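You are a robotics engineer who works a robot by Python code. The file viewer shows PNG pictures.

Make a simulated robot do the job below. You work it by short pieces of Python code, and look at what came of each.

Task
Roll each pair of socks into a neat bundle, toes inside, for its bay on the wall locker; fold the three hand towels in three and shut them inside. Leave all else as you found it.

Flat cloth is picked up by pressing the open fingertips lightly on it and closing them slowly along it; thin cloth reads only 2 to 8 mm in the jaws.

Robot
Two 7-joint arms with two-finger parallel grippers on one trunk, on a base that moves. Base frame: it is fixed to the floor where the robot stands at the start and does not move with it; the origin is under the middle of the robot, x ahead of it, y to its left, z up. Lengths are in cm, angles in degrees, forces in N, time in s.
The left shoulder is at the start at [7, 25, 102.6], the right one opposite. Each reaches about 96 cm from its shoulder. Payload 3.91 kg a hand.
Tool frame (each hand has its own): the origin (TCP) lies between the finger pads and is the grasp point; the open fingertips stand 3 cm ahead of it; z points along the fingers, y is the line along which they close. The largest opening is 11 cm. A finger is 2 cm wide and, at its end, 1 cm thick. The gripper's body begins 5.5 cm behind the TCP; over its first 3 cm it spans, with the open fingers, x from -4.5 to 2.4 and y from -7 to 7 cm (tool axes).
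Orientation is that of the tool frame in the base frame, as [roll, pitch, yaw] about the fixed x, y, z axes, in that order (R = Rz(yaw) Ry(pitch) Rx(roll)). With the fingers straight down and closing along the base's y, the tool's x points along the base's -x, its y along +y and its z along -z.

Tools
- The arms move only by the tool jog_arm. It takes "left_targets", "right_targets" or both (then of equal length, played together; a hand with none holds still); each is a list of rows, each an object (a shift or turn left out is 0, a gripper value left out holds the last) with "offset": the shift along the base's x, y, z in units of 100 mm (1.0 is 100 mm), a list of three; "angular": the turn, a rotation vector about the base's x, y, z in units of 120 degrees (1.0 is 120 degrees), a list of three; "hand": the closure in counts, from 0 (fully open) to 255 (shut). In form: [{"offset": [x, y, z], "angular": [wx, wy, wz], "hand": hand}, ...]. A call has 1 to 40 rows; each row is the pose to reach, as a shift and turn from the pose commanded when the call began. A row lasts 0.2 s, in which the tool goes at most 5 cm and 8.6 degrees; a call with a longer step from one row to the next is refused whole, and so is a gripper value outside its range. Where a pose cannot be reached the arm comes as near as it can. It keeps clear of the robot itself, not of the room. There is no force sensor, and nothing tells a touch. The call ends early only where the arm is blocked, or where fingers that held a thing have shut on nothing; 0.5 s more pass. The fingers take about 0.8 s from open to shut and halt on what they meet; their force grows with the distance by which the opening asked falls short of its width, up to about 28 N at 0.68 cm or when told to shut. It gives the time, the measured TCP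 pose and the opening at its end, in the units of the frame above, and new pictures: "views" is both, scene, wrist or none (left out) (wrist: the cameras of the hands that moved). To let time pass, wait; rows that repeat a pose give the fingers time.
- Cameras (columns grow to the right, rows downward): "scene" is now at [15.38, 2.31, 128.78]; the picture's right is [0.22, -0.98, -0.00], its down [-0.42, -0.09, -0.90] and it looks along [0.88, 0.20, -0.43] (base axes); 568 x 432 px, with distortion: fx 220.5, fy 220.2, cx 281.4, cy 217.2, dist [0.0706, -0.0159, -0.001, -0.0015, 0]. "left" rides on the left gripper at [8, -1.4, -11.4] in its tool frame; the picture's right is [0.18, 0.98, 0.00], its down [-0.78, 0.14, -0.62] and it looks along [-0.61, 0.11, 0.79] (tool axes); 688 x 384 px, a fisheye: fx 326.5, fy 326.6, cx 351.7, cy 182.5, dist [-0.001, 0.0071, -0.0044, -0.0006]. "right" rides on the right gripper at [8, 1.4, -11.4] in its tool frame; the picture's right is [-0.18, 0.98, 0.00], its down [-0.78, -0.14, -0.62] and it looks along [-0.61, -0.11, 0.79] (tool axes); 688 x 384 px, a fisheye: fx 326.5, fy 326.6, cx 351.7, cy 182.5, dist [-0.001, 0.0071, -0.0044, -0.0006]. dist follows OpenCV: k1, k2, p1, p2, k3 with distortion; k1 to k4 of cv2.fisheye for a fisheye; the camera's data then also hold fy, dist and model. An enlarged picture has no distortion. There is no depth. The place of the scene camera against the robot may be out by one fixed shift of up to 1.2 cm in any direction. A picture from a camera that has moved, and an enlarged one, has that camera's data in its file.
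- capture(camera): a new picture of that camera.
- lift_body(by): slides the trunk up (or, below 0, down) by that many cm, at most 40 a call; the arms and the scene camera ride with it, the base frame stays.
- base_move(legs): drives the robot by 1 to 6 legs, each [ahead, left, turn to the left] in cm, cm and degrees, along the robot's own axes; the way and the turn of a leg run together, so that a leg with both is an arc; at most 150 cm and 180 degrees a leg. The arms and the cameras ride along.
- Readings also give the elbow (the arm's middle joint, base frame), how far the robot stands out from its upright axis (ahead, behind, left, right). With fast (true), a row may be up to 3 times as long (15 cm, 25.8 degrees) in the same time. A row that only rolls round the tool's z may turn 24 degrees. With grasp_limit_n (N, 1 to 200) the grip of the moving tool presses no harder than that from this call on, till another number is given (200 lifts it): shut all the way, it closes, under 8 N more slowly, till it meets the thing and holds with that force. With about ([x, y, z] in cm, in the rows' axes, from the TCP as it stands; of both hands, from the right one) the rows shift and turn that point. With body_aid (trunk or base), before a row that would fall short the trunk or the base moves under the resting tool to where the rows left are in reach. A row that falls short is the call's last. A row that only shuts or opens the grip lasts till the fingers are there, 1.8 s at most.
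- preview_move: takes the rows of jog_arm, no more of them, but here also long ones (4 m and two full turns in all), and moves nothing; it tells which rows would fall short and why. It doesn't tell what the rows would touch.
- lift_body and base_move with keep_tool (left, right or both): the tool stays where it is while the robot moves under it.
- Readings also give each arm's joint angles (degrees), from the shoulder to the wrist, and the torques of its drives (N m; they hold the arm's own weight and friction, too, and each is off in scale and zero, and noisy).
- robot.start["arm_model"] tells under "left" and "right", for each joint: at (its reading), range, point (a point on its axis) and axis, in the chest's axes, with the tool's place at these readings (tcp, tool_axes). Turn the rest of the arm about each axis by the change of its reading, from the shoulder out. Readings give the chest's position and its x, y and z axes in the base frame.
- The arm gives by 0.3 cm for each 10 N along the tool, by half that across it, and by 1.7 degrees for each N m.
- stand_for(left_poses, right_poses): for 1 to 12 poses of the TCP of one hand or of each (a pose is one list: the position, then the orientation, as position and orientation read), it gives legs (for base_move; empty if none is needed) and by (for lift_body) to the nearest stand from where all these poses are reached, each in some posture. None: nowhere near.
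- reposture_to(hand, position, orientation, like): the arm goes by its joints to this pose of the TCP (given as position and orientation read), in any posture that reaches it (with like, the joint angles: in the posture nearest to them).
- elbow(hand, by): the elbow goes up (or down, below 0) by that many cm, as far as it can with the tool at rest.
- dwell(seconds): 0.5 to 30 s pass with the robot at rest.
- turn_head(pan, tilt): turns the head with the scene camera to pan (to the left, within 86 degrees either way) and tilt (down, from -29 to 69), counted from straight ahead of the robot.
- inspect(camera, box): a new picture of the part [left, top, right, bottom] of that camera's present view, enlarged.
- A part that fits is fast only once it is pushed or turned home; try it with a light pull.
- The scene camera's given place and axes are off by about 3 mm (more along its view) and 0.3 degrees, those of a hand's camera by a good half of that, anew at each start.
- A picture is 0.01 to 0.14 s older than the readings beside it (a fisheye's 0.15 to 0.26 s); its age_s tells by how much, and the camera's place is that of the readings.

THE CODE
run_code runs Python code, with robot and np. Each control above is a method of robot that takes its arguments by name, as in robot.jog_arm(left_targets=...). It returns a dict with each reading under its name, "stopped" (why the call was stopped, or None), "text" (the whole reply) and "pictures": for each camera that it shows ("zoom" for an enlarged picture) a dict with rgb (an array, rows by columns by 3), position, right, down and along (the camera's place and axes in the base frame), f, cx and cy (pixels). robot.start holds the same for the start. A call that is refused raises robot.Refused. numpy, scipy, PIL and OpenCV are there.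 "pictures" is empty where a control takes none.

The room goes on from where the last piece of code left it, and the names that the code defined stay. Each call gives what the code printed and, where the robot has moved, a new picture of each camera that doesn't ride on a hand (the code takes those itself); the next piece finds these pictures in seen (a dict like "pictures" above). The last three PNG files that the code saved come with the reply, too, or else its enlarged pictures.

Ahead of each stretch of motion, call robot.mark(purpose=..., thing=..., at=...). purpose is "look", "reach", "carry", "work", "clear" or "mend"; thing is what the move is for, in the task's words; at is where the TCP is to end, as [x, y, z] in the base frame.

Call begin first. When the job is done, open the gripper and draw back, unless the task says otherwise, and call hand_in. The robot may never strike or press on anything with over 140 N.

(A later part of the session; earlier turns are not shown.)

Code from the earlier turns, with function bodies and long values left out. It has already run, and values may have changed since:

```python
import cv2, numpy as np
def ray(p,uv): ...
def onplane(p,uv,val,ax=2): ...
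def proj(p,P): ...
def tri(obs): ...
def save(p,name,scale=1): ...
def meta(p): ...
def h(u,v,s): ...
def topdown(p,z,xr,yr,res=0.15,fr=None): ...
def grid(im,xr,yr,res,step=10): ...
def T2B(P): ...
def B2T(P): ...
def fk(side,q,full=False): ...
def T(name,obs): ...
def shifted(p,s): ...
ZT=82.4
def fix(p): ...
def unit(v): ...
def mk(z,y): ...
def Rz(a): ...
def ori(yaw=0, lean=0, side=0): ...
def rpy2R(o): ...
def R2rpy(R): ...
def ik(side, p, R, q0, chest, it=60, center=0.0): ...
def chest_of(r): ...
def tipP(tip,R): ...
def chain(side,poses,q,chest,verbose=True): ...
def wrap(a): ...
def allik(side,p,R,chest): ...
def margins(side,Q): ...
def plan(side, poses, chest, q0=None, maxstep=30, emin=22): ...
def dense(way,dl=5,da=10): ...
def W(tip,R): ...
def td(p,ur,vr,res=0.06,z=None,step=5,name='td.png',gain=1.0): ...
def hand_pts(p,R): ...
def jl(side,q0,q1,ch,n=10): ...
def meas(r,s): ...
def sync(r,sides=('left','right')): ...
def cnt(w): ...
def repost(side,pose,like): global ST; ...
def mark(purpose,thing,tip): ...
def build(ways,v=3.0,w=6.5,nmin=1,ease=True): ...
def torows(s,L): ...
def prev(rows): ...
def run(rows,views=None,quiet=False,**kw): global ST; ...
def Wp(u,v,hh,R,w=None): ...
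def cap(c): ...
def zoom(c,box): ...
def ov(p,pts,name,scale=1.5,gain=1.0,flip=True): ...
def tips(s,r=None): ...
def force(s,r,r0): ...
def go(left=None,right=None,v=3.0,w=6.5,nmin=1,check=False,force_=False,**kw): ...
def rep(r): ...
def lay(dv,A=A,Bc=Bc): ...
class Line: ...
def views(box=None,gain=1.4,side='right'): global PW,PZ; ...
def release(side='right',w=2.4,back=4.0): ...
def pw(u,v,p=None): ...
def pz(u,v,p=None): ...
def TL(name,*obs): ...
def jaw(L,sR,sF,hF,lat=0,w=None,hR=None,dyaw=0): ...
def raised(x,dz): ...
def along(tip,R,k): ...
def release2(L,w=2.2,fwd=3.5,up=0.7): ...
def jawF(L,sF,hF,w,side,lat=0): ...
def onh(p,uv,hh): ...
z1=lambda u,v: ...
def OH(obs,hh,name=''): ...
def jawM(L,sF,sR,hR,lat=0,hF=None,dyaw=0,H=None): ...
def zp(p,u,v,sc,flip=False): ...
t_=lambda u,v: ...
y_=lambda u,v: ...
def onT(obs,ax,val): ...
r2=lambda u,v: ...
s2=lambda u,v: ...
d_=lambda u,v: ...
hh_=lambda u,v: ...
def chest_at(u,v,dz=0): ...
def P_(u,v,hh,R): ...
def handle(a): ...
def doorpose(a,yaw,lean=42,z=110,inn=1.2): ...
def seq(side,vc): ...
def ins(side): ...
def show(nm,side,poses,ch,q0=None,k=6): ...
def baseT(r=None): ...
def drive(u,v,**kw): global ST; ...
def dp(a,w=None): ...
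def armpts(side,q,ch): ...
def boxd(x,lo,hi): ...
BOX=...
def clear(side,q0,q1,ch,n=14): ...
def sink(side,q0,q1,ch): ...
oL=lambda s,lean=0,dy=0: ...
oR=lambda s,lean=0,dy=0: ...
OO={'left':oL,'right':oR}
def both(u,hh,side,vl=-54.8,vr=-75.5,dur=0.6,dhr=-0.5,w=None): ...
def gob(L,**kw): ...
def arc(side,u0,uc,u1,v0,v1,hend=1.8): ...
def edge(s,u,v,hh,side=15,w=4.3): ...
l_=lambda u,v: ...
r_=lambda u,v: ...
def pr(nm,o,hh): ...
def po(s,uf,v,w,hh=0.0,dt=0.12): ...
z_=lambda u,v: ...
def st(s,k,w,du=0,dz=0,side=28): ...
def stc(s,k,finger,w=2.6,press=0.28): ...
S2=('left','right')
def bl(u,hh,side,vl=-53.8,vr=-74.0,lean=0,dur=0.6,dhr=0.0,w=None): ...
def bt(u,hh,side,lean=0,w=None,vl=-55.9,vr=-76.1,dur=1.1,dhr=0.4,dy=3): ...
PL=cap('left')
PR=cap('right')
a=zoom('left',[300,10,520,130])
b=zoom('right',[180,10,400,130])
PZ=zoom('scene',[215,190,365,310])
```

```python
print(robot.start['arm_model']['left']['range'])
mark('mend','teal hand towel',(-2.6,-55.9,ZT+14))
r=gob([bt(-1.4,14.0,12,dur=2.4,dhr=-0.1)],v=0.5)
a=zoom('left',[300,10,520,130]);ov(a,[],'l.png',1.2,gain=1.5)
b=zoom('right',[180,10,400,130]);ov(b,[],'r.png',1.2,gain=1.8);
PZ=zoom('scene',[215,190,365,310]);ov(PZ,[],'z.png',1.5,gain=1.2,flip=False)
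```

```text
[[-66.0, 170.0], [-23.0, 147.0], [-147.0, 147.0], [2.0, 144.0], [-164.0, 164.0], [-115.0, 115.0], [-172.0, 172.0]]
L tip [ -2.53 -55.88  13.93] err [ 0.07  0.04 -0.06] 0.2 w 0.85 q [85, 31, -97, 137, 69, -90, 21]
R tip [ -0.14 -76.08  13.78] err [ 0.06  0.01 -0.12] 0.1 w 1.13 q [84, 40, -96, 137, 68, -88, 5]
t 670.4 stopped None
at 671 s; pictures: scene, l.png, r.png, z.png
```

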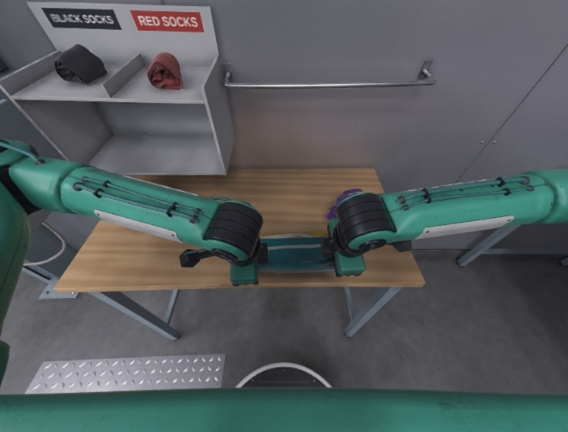

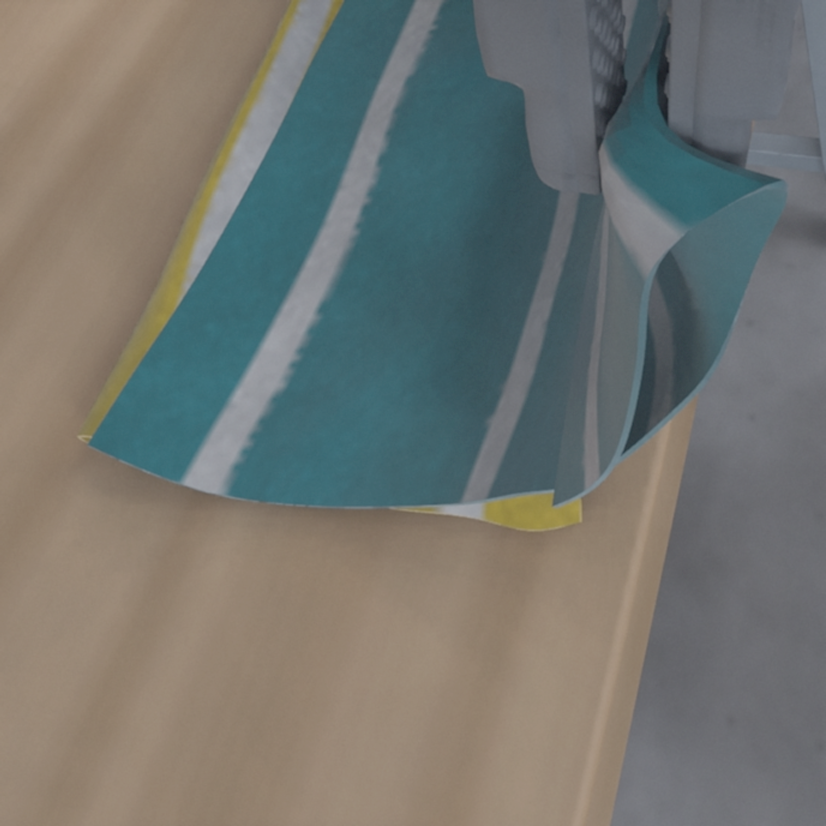

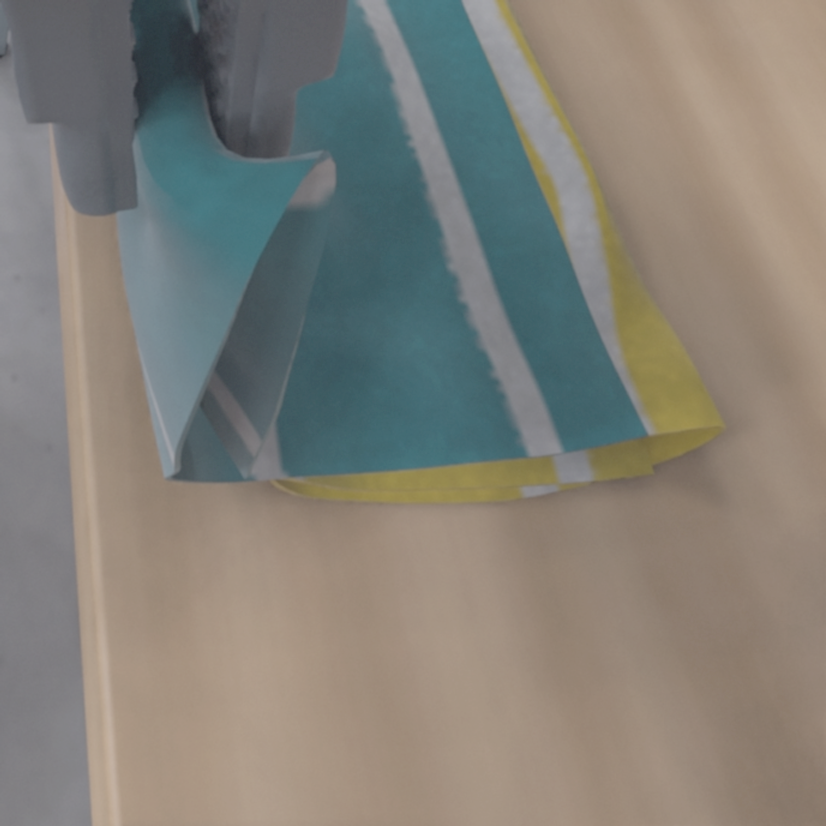

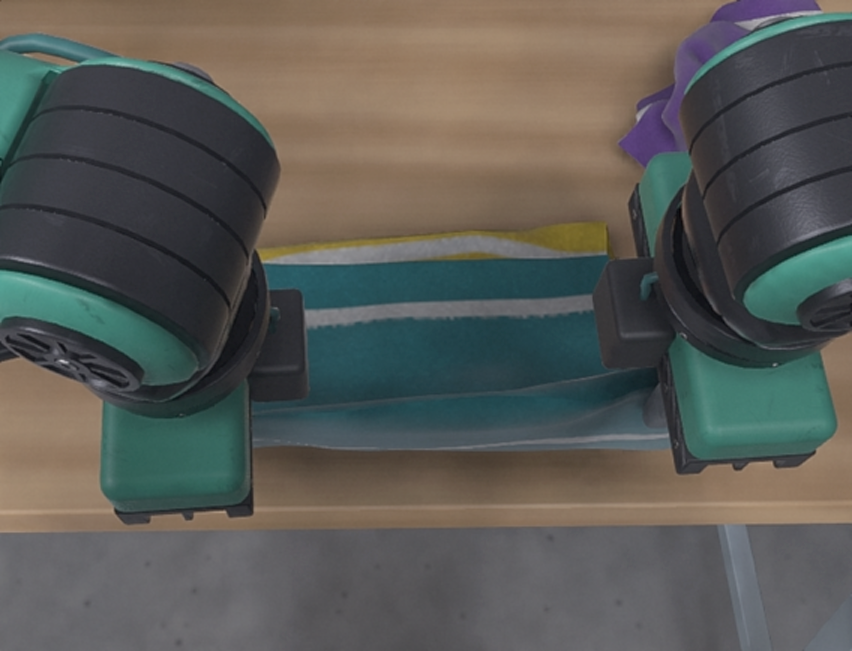

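```python
for nm,o in dict(Lhem=zp(a,92,443,1.2,1),YL=zp(a,80,437,1.2,1),Rhem=zp(b,650,434,1.2,1),YR=zp(b,723,429,1.2,1),sc1=pz(290,265),sc2=pz(600,255),sY=pz(605,223)).items(): pr(nm,o,1.3)
mark('work','teal hand towel',(13.4,-56,ZT+2.5))
k_=dict(dur=0.7,dhr=0.2,dy=2,vl=-56.1,vr=-76.2)
r=gob([bt(1.6,12.7,6,**k_),bt(2.9,11.1,-3,**k_),bt(4.4,9.9,-10,**k_),bt(6.7,8.3,-18,**k_)],v=0.8,w=4)
a=zoom('left',[280,10,500,130]);ov(a,[],'l.png',1.2,gain=1.5)
b=zoom('right',[200,10,420,130]);ov(b,[],'r.png',1.2,gain=1.8);
PZ=zoom('scene',[215,190,365,310]);ov(PZ,[],'z.png',1.5,gain=1.2,flip=False)
```

```text
Lhem [ 15.6 -51.8]
YL [ 16.1 -51.9]
Rhem [ 16.4 -78.1]
YR [ 18.9 -78.1]
sc1 [ 15.2 -57.8]
sc2 [ 15.8 -77. ]
sY [ 18.2 -77.6]
L tip [  6.49 -56.11   8.24] err [ 0.15 -0.01 -0.06] 0.3 w 0.85 q [79, 30, -94, 103, 96, -87, -15]
R tip [  7.2  -76.18   8.35] err [ 0.14  0.03 -0.14] 0.2 w 1.13 q [79, 34, -94, 104, 95, -89, -23]
t 674.4 stopped None
at 675 s; pictures: scene, l.png, r.png, z.png
```

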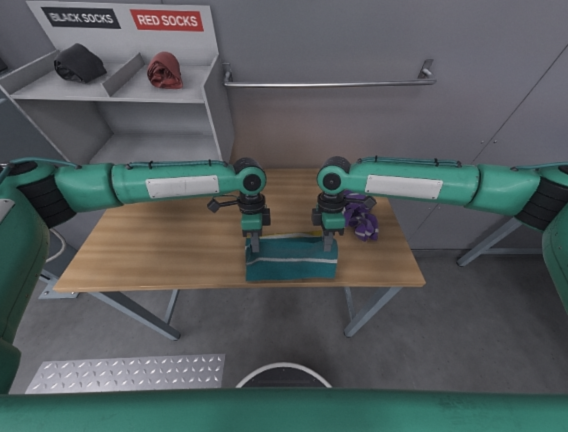

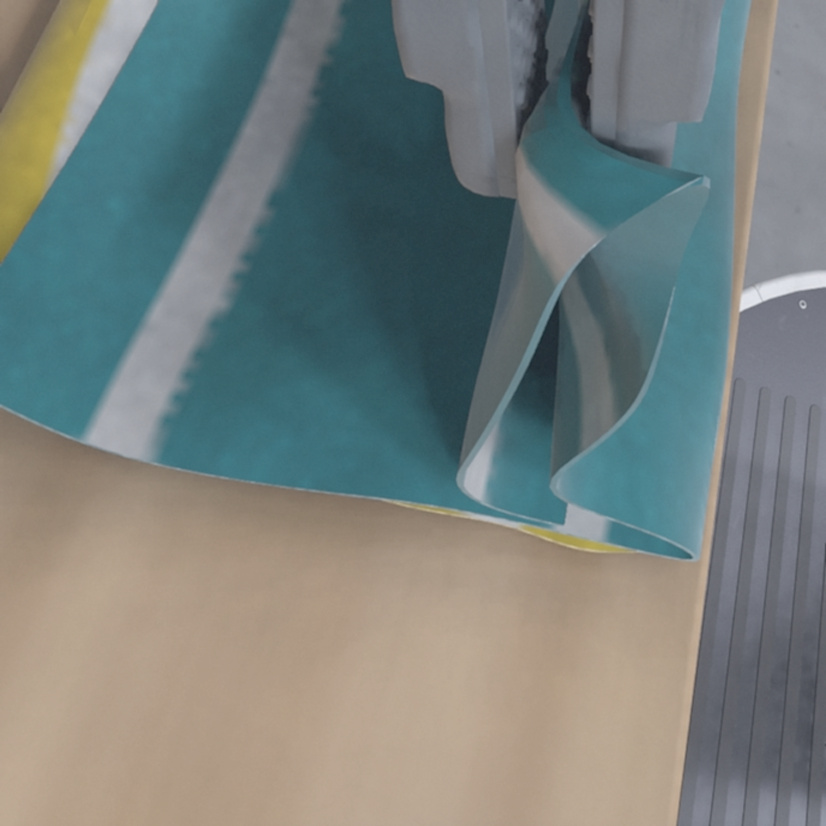

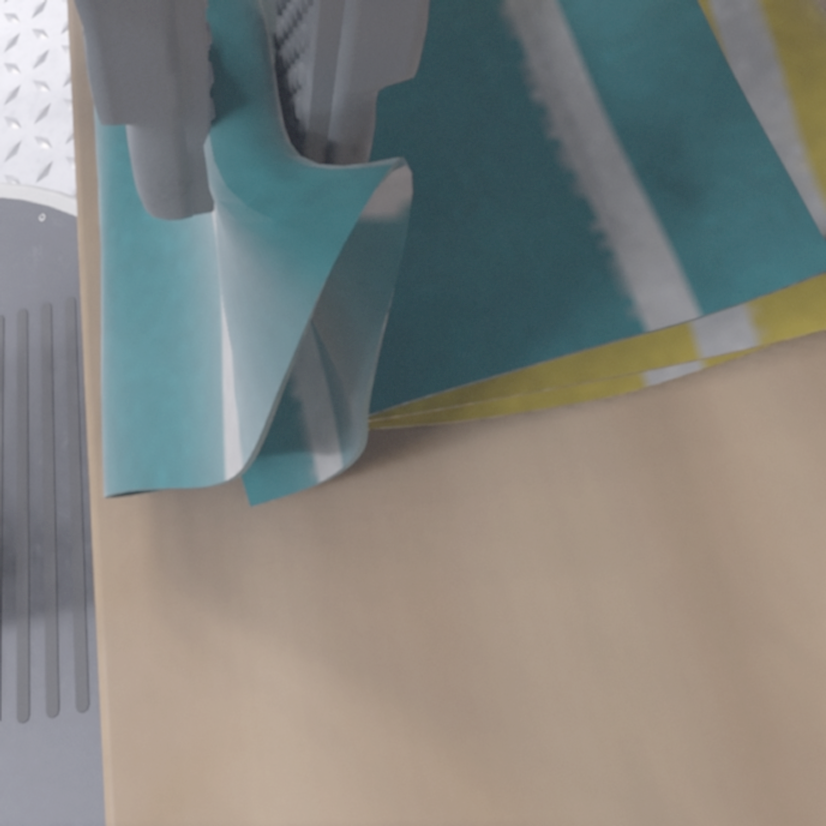

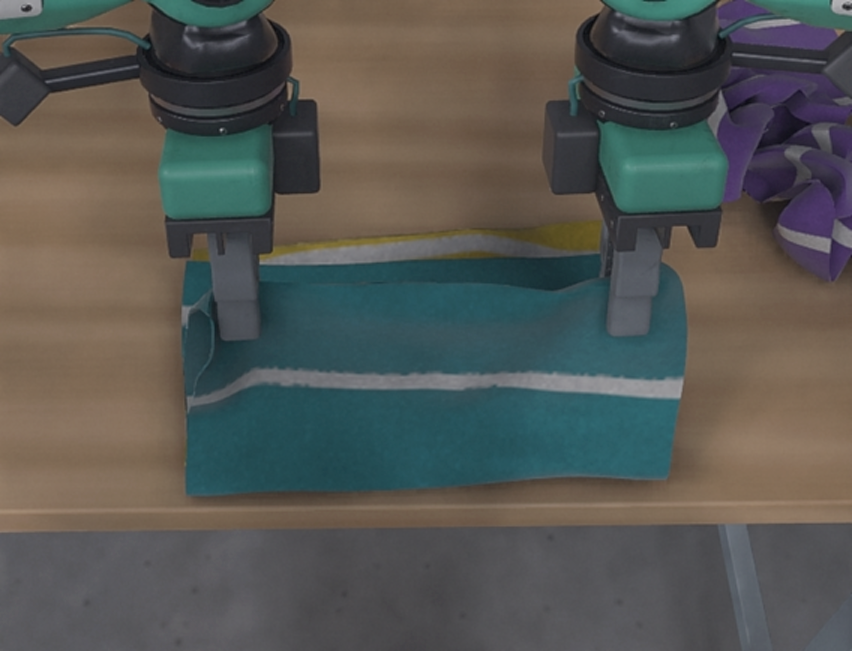

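```python
k_=dict(dur=0.8,dhr=0.1,dy=2,vl=-55.2,vr=-75.3)
r=gob([bt(9.7,6.3,-26,**k_),bt(12.3,4.2,-33,-3,**k_),bt(14.1,2.5,-38,-5,**k_)],v=0.9,w=4)
q=np.array(r['left_joint angles']);print('clear',[round(min(boxd(x,*b_)-r_ for x,r_ in armpts('left',q,chest_of(r))),1) for b_ in BOX])
PL=cap('left');ov(PL,[],'l.png',gain=1.4)
PR=cap('right');ov(PR,[],'r.png',gain=1.4)
PZ=zoom('scene',[215,190,365,310]);ov(PZ,[],'z.png',1.5,gain=1.2,flip=False)
```

```text
L tip [ 13.74 -55.19   2.45] err [ 0.03  0.02 -0.04] 0.4 w 0.83 q [74, 17, -95, 67, 106, -101, -38]
R tip [ 14.57 -75.26   2.53] err [ 0.06  0.03 -0.06] 0.3 w 0.25 q [74, 19, -95, 66, 107, -101, -44]
t 677.7 stopped None
clear [np.float64(20.0), np.float64(5.1), np.float64(18.4), np.float64(21.0), np.float64(12.0), np.float64(0.0)]
at 678 s; pictures: scene, l.png, r.png, z.png
```

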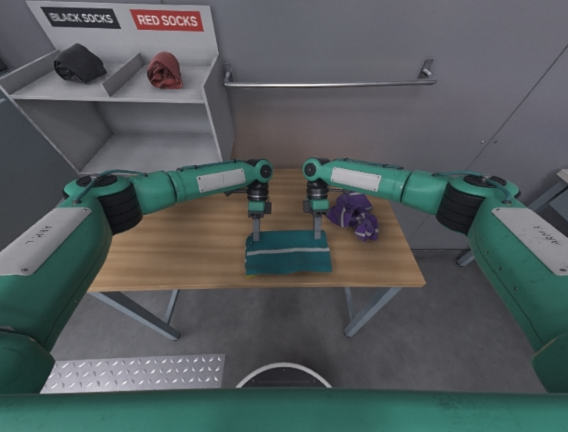

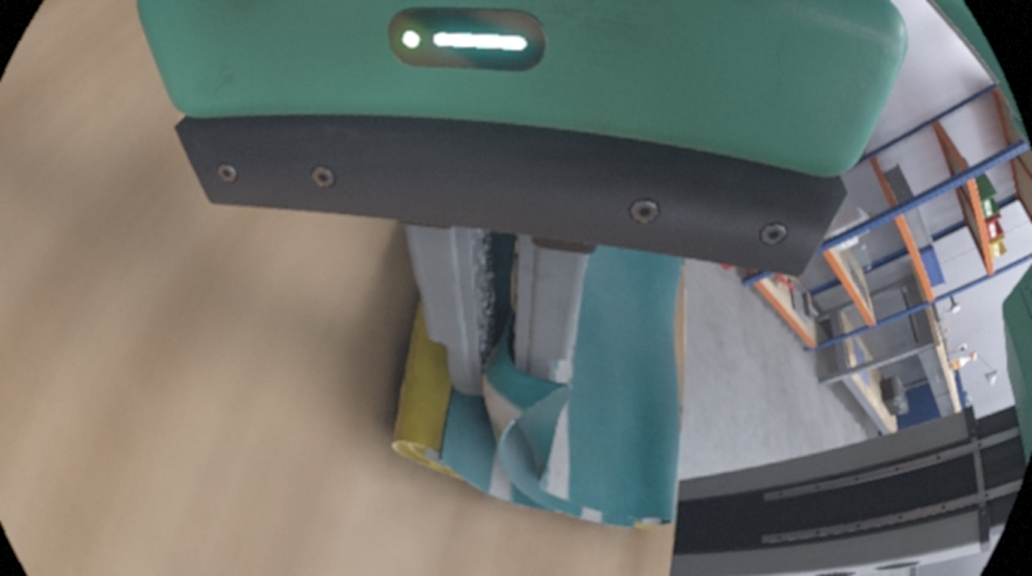

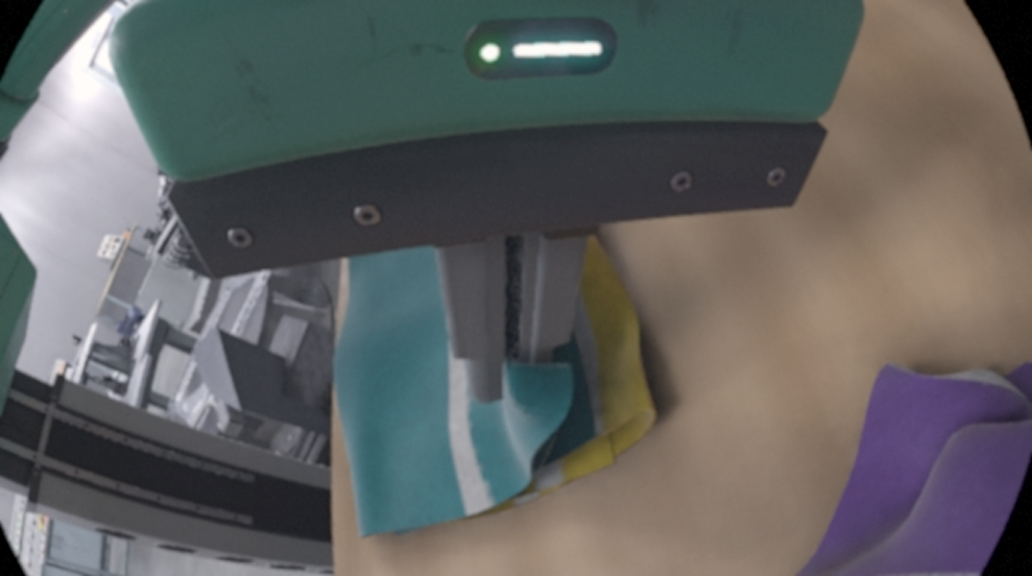

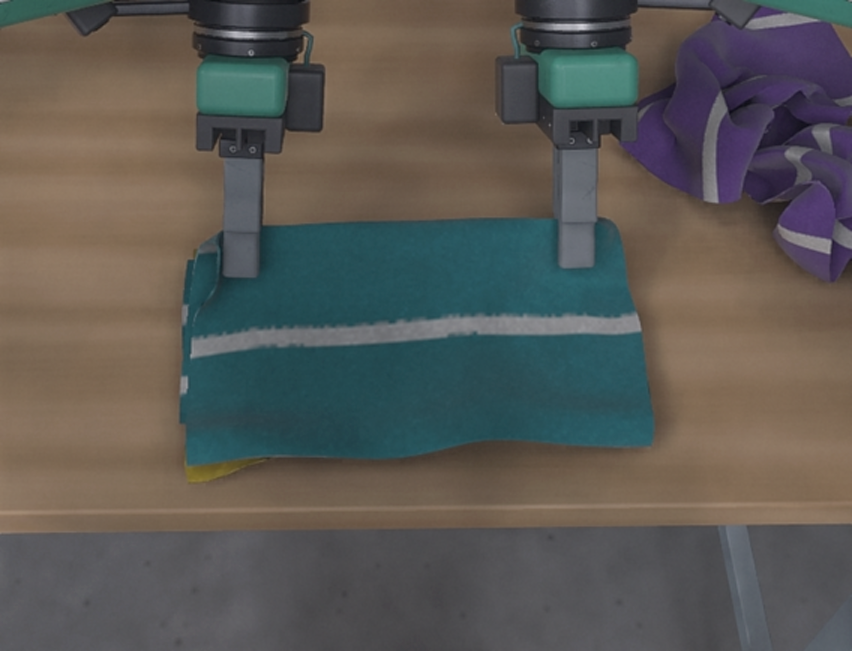

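```python
mark('clear','teal hand towel',(17,-55.2,ZT+9))
ways={}
for s in S2:
    x=release(s,3.0,2.6);tip=x[1][0]+3*x[1][1][:,2]
    R2=OO[s](-25,0,0)
    ways[s]=x+[(tipP(tip+[1.6,0,2.2],R2),R2,3.0),(tipP(tip+[1.8,0,6],OO[s](-12)),OO[s](-12),3.0)]
r=go(**ways,v=[0.5,0.8,1.2,2],nmin=[3,1,1,1])
PZ=zoom('scene',[232,205,345,290]);ov(PZ,[],'z.png',1.5,gain=1.2,flip=False)
PL=cap('left');ov(PL,[],'l.png',gain=1.4)
PR=cap('right');ov(PR,[],'r.png',gain=1.4)
```

```text
L tip [ 16.29 -55.4   11.19] err [ 0.03  0.   -0.01] 0.1 w 2.93 q [84, 27, -93, 90, 95, -89, -26]
R tip [ 16.88 -75.22  11.4 ] err [ 0.04  0.06 -0.09] 0.4 w 2.84 q [84, 29, -93, 90, 94, -90, -29]
t 680.4 stopped None
at 680 s; pictures: scene, z.png, l.png, r.png
```

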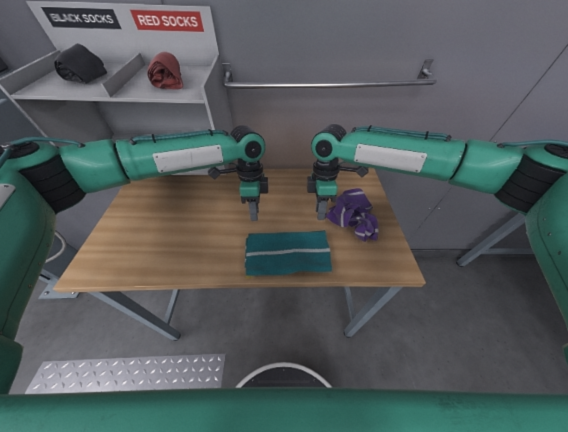

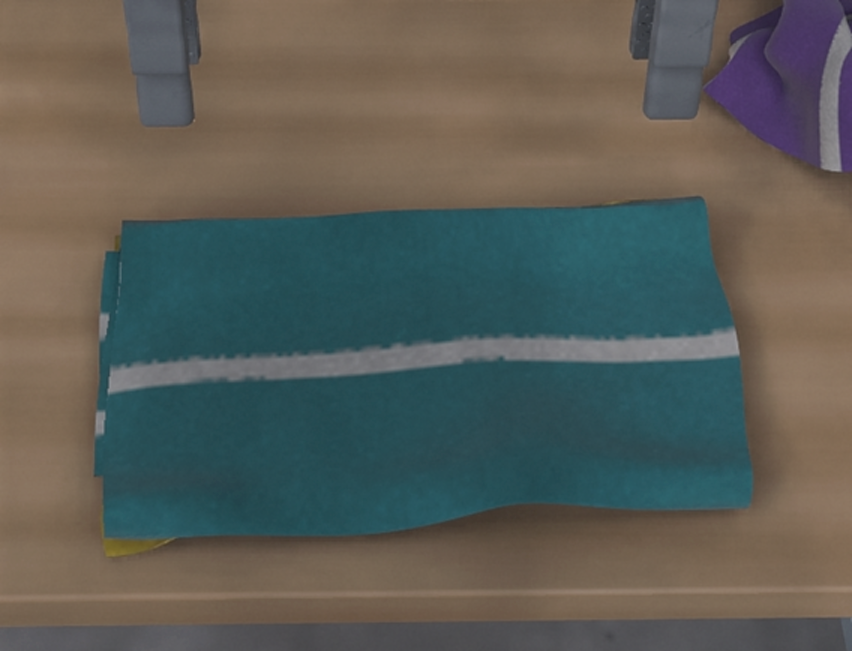

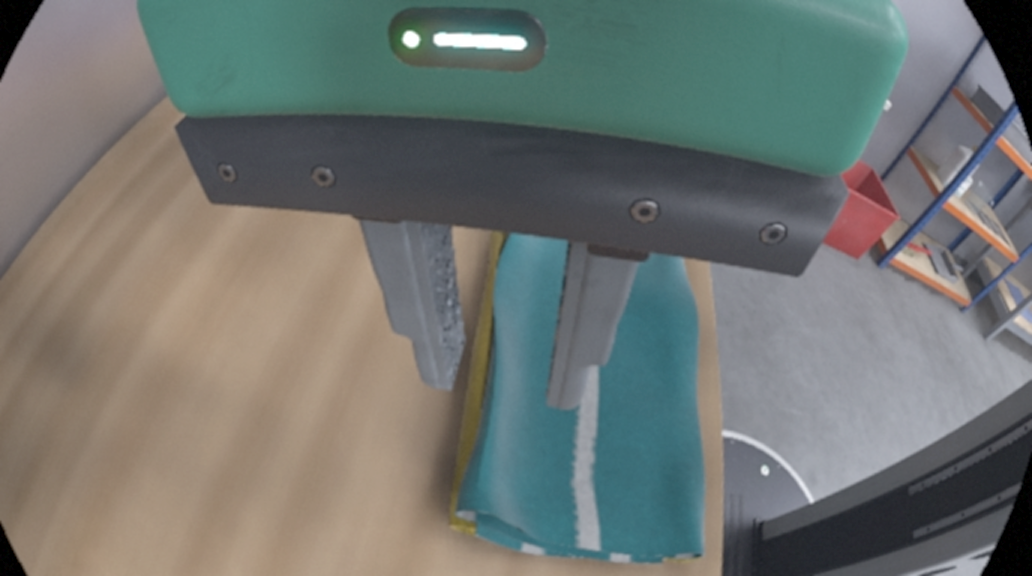

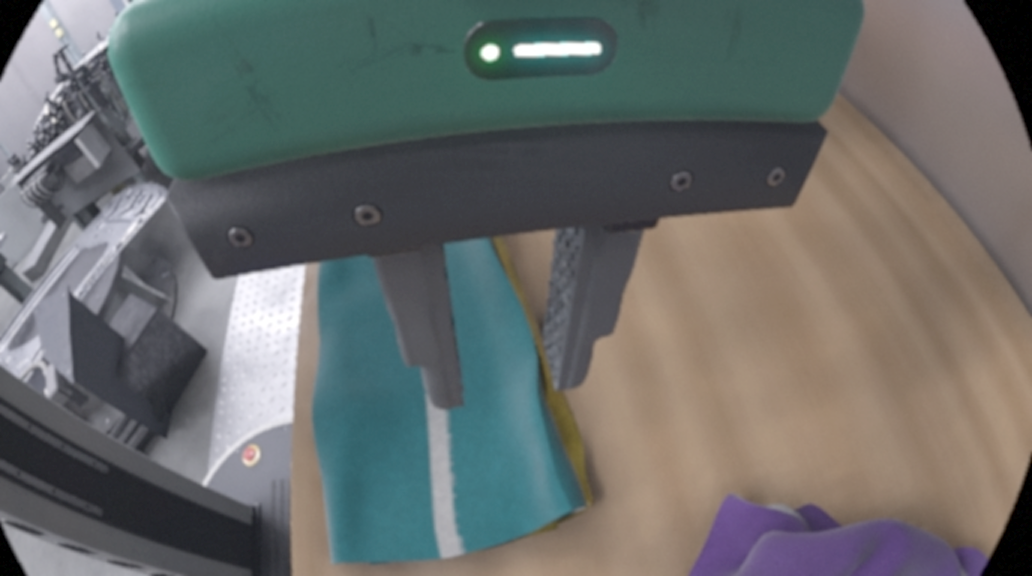

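```python
PSTK=PZ
td(PZ,(0,24),(-84,-46),res=0.05,z=ZT+1.5,name='td.png',gain=1.2)
PP=zoom('scene',[322,180,392,248]);ov(PP,[],'z.png',1.8,gain=1.6,flip=False)
print(PP['rgb'].shape)
PPL=zoom('left',[270,100,400,230]);ov(PPL,[],'l.png',1.0,gain=1.5);
```

```text
(434, 568, 3)
at 680 s; pictures: td.png, z.png, l.png
```

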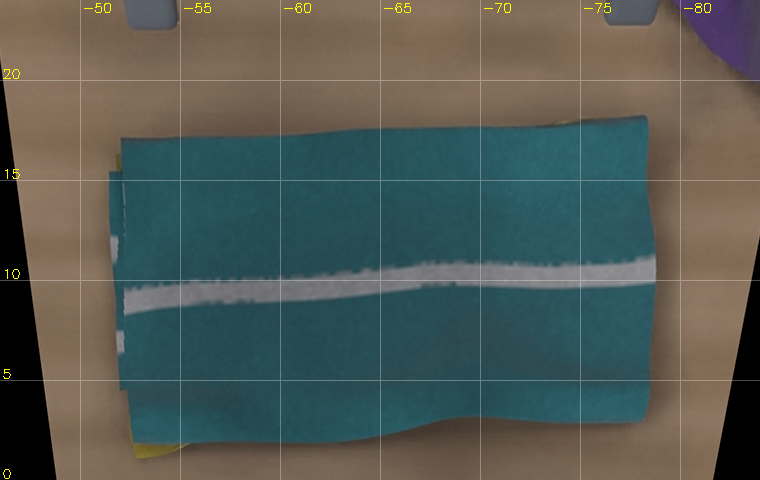

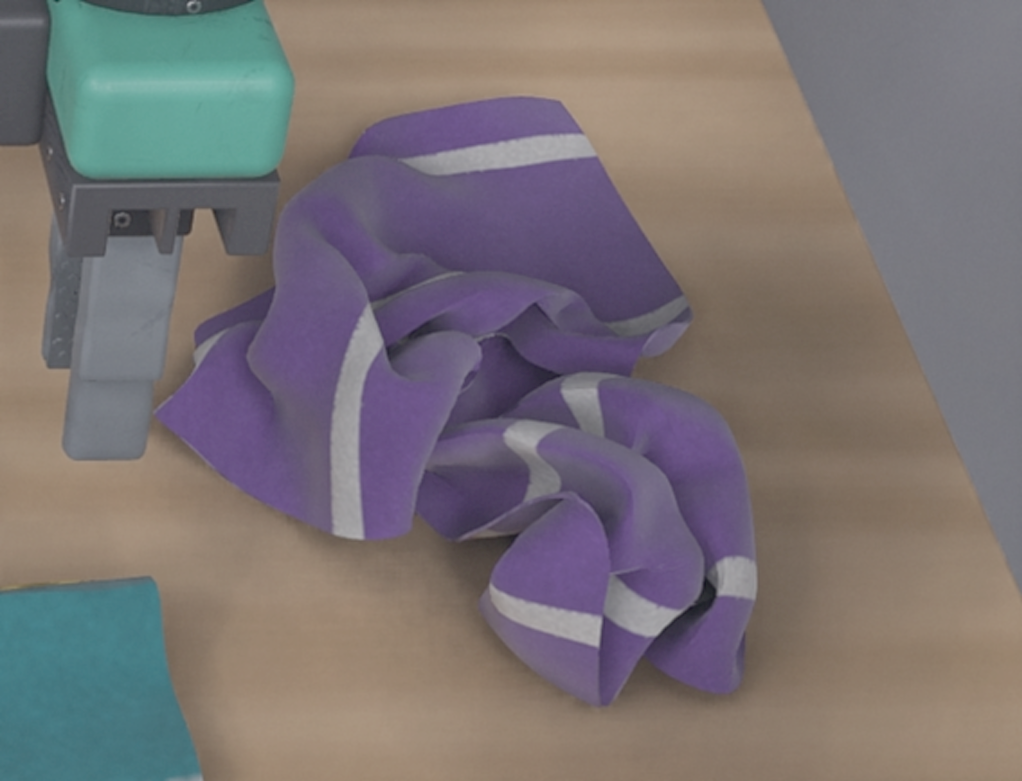

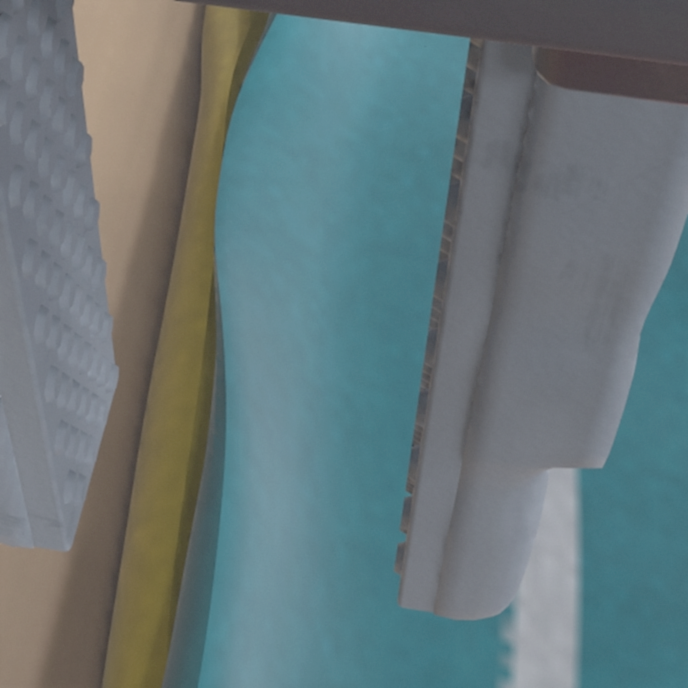

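```python
PPR0=zoom('right',[0,0,260,110]);ov(PPR0,[],'r0.png',1.3,gain=1.5)
mark('reach','purple hand towel',(17,-89,ZT+11.4))
r=drive(-40.6,-77.5)
PL=cap('left');ov(PL,[],'l.png',gain=1.4)
PR=cap('right');ov(PR,[],'r.png',gain=1.4)
```

```text
L tip [ 16.31 -69.29  11.1 ] err [0. 0. 0.] 0.0 w 2.93 q [84, 27, -93, 90, 95, -89, -26]
R tip [ 16.87 -89.15  11.37] err [0. 0. 0.] 0.0 w 2.84 q [84, 29, -93, 90, 94, -90, -29]
t 682.1 stopped None
base [-40.92 -77.74  -0.4 ]
at 682 s; pictures: scene, r0.png, l.png, r.png
```

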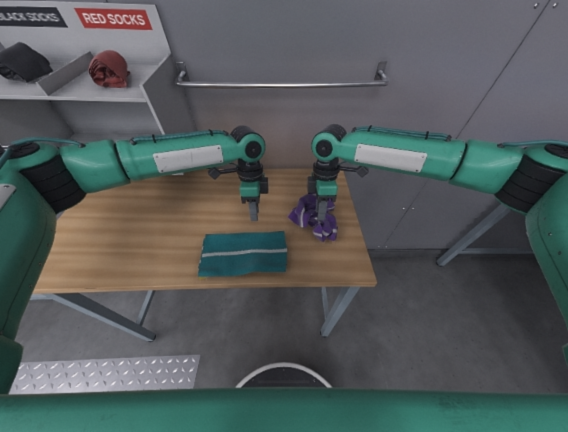

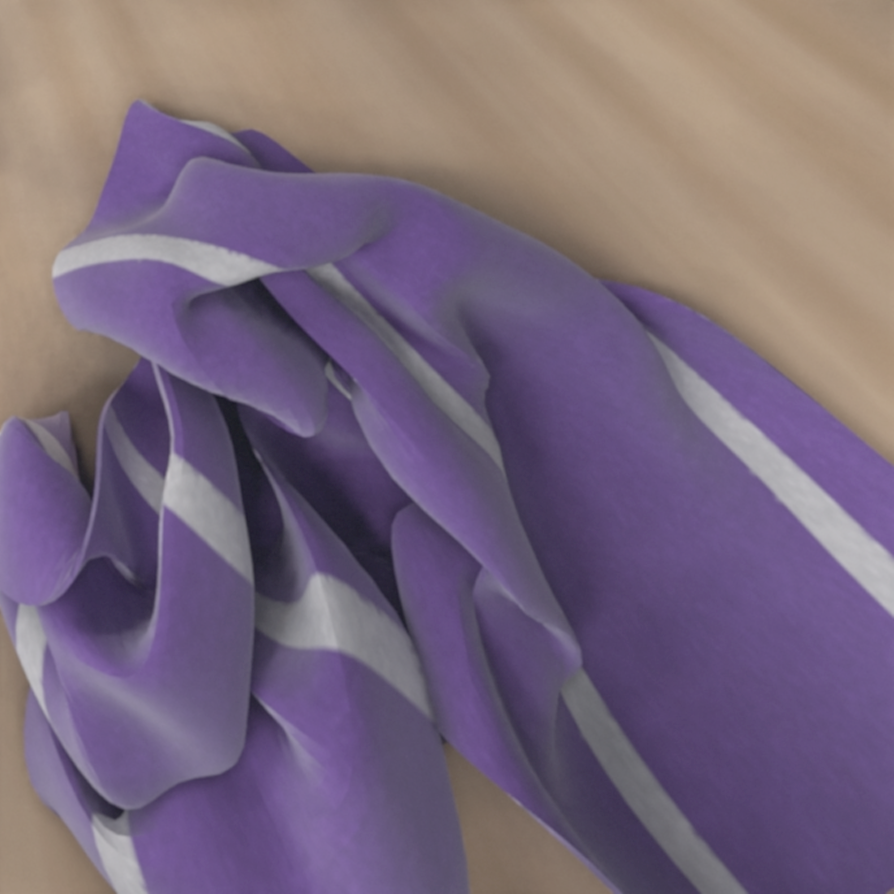

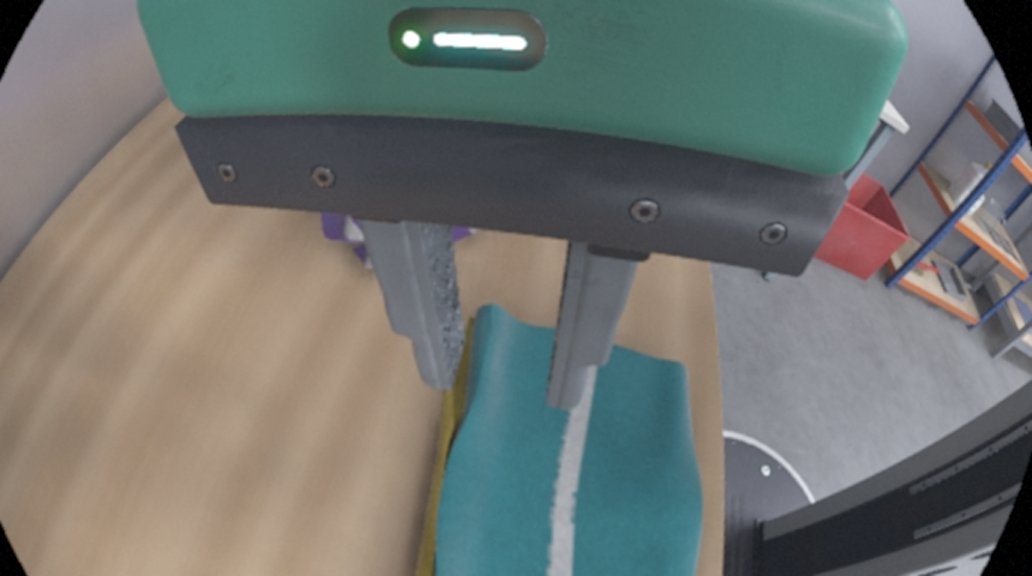

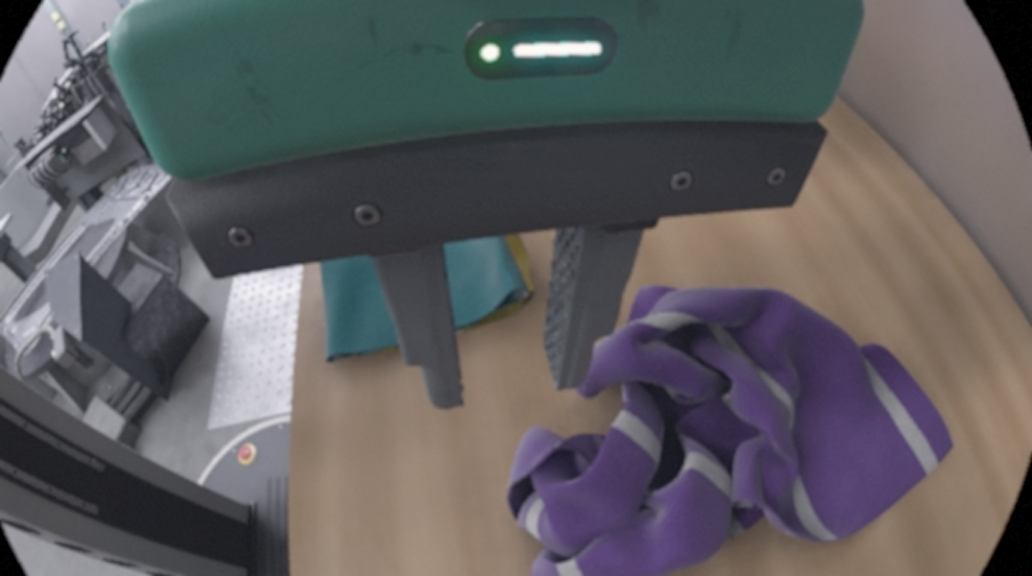

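```python
PPR1=zoom('right',[70,0,320,200]);ov(PPR1,[],'r.png',1.5,gain=1.6)
PP2=zoom('scene',[283,182,349,246]);ov(PP2,[],'z.png',1.8,gain=1.6,flip=False)
PPL1=zoom('left',[380,190,490,260]);ov(PPL1,[],'l.png',1.0,gain=1.5);
```

```text
at 682 s; pictures: r.png, z.png, l.png
```

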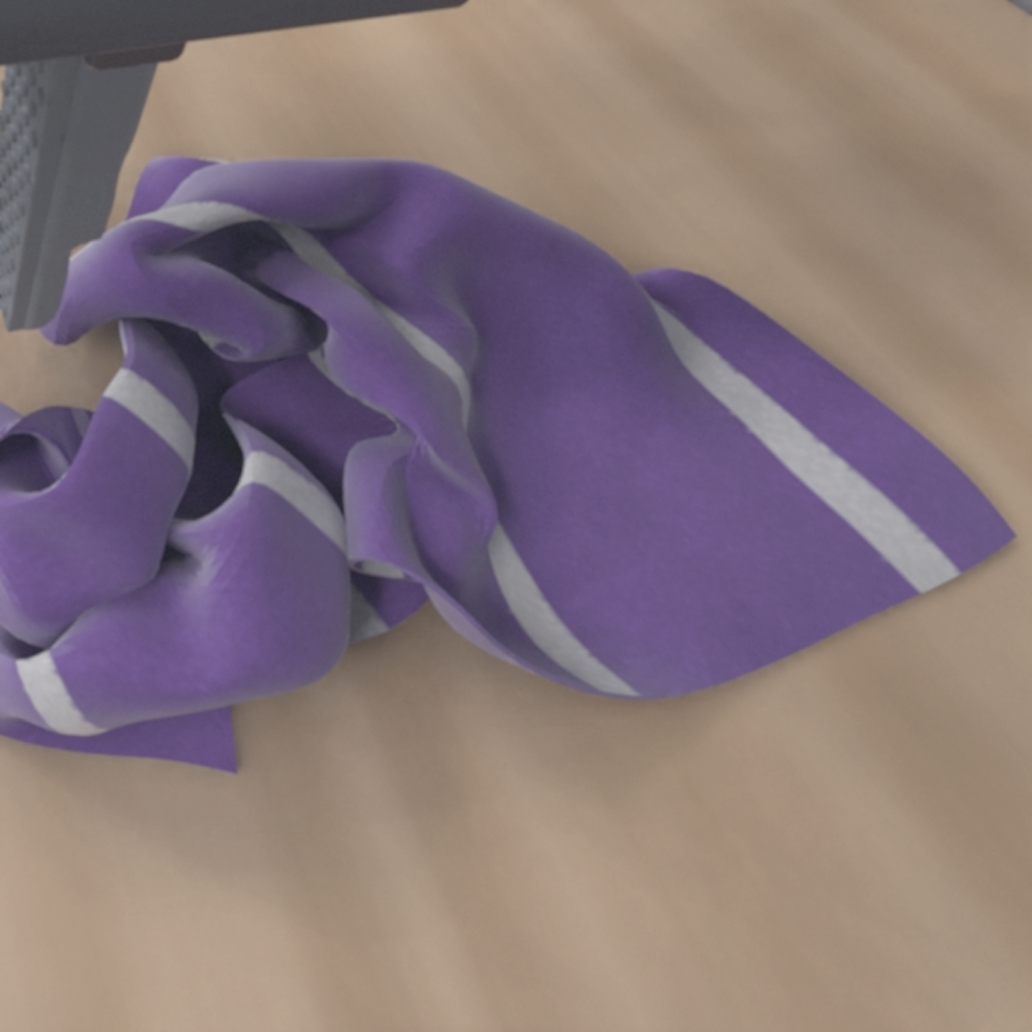

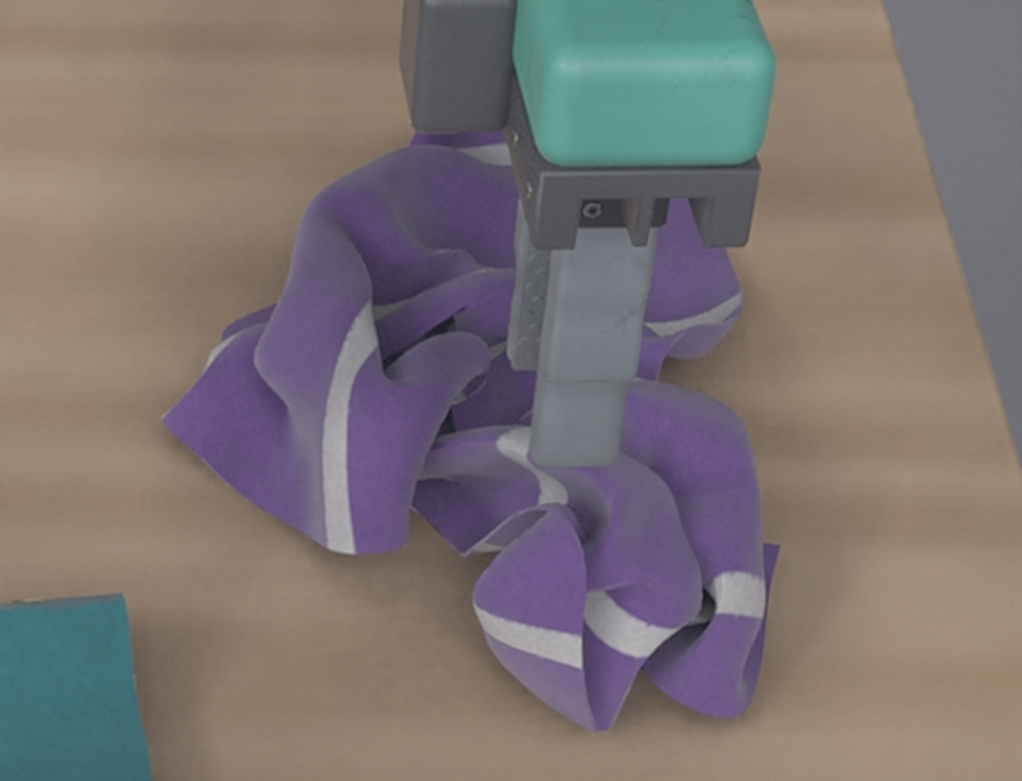

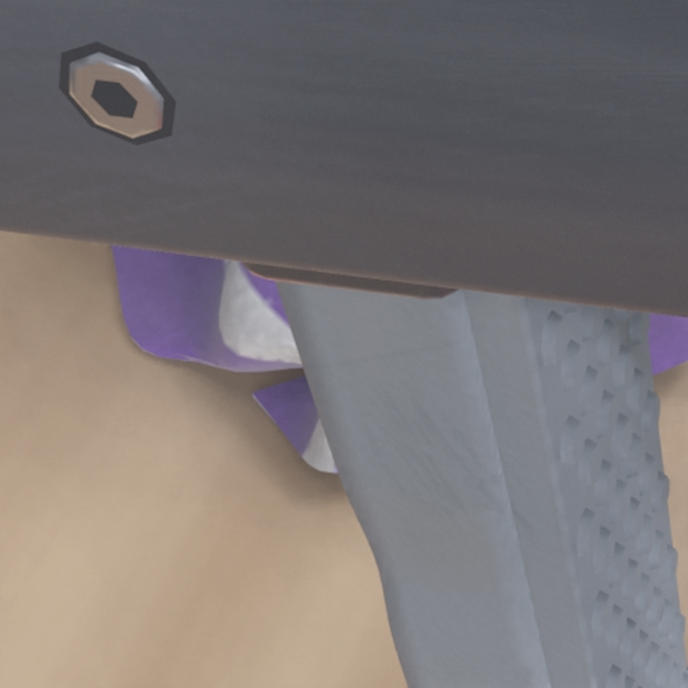

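```python
s1=lambda x,y:zp(PP,x,y,1.8);s2=lambda x,y:zp(PP2,x,y,1.8);r0=lambda x,y:zp(PPR0,x,y,1.3,1);r1=lambda x,y:zp(PPR1,x,y,1.5,1);l1=lambda x,y:zp(PPL1,x,y,1.0,1)
def TT(n,o):
    X,e=tri(o);X=B2T(X);print(n,np.round(X-[0,0,ZT],1),e);return X
PT={}
for n,o in dict(LB=[s1(348,538),s2(341,552),r0(55,268)],Ltip=[s1(155,412),s2(164,419),r0(138,101)],Lfold=[s1(410,530),s2(403,545),r0(78,328),r1(60,343)],
  kink=[s1(370,305),s2(366,305),r0(285,268),r1(268,222)],lobe=[s1(480,345),s2(488,350),r0(320,425),r1(325,335)],
  RB=[s1(685,300),s2(740,297),r1(625,693)],RBin=[r0(575,680),r1(495,535)],c1=[s1(560,100),r1(1016,536)],RA=[s1(590,146),r1(940,584)],
  hump=[s1(250,357),s2(258,357),r0(195,160),r1(205,168)],Bmid=[r0(495,455),r1(466,400)],RC=[s1(640,360),s2(662,362),r1(425,585)],
  c3=[s2(779,546),r1(237,772)],Aleft=[r0(650,335),r1(655,300)],Rr=[r0(482,570),r1(415,445),s1(535,303)]).items(): PT[n]=TT(n,o)
pr('c2',l1(254,396),0.3);pr('hemfold',l1(135,348),0.8)
td(PPR1,(10,44),(-104,-76),res=0.035,z=ZT+2,name='td.png',gain=1.6);
```

```text
LB [ 19.9 -84.6   1.2] [0.05, 0.25, 0.3]
Ltip [ 26.1 -79.6  -0.3] [0.09, 0.17, 0.09]
Lfold [ 20.  -86.4   1.4] [0.03, 0.28, 0.28, 0.09]
kink [ 26.7 -85.7   4.3] [0.15, 0.37, 0.27, 0.13]
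lobe [ 26.3 -89.3   3.1] [0.27, 0.41, 0.49, 0.9]
RB [ 30.7 -98.    0. ] [0.08, 0.23, 0.16]
RBin [ 29.  -94.6   2.1] [0.04, 0.04]
c1 [ 42.  -97.   -1.3] [0.06, 0.06]
RA [ 39.7 -97.6  -1.5] [0.04, 0.04]
hump [ 26.3 -82.3   2.5] [0.17, 0.15, 0.26, 0.31]
Bmid [ 30.5 -91.2   1.6] [0.11, 0.11]
RC [ 27.1 -95.    1.1] [0.29, 0.4, 0.13]
c3 [ 21.3 -97.8  -0.7] [0.23, 0.23]
Aleft [ 37.  -89.7   1.2] [0.11, 0.11]
Rr [ 28.1 -92.2   2.7] [0.37, 0.07, 0.41]
c2 [ 26.8 -81.3]
hemfold [ 28.7 -81.2]
at 682 s; pictures: td.png
```

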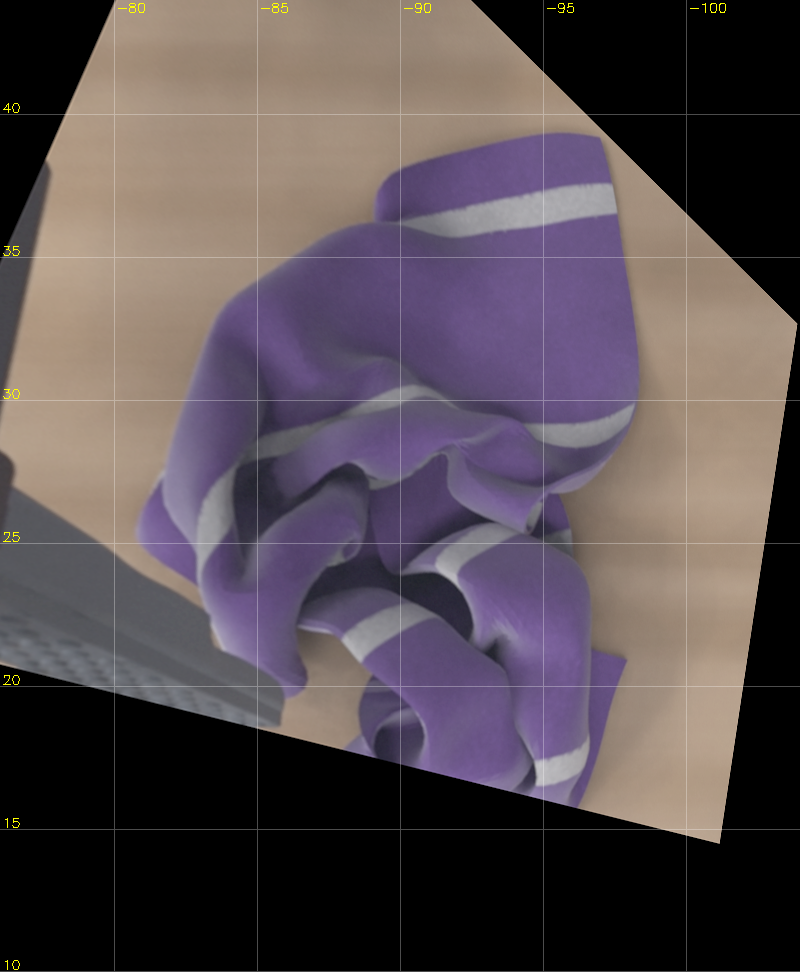

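```python
c1=pr('c1',r1(1016,536),0.2);pr('c1 scene',s1(560,100),0.2);pr('RA',r1(940,584),0.2);pr('hem',r1(850,375),0.2);pr('RB',r1(625,693),0.4)
bis=np.array([-0.78,0.62])
x=c1[:2]+bis*2.6
mark('reach','purple hand towel',(x[0],x[1],ZT+4))
r=go(right=[Wp(30,-93,9.5,oR(0,0,-25),4.4),Wp(x[0],x[1],4,oR(0,0,-38.5),4.4)],v=[3,1.8])
views(gain=1.5)
```

```text
c1 [ 40.8 -97. ]
c1 scene [ 40.3 -96.2]
RA [ 38.4 -97.5]
hem [ 40.6 -92.7]
RB [ 30.4 -98.2]
L tip [ 16.34 -69.12  11.09] err [ 0.03  0.17 -0.01] 0.0 w 2.93 q [84, 27, -93, 90, 95, -89, -26]
R tip [ 38.77 -95.28   4.  ] err [0.04 0.08 0.  ] 0.4 w 4.45 q [79, 12, -91, 38, 85, -79, -26]
t 685.3 stopped None
at 685 s; pictures: scene, r.png, z.png
```

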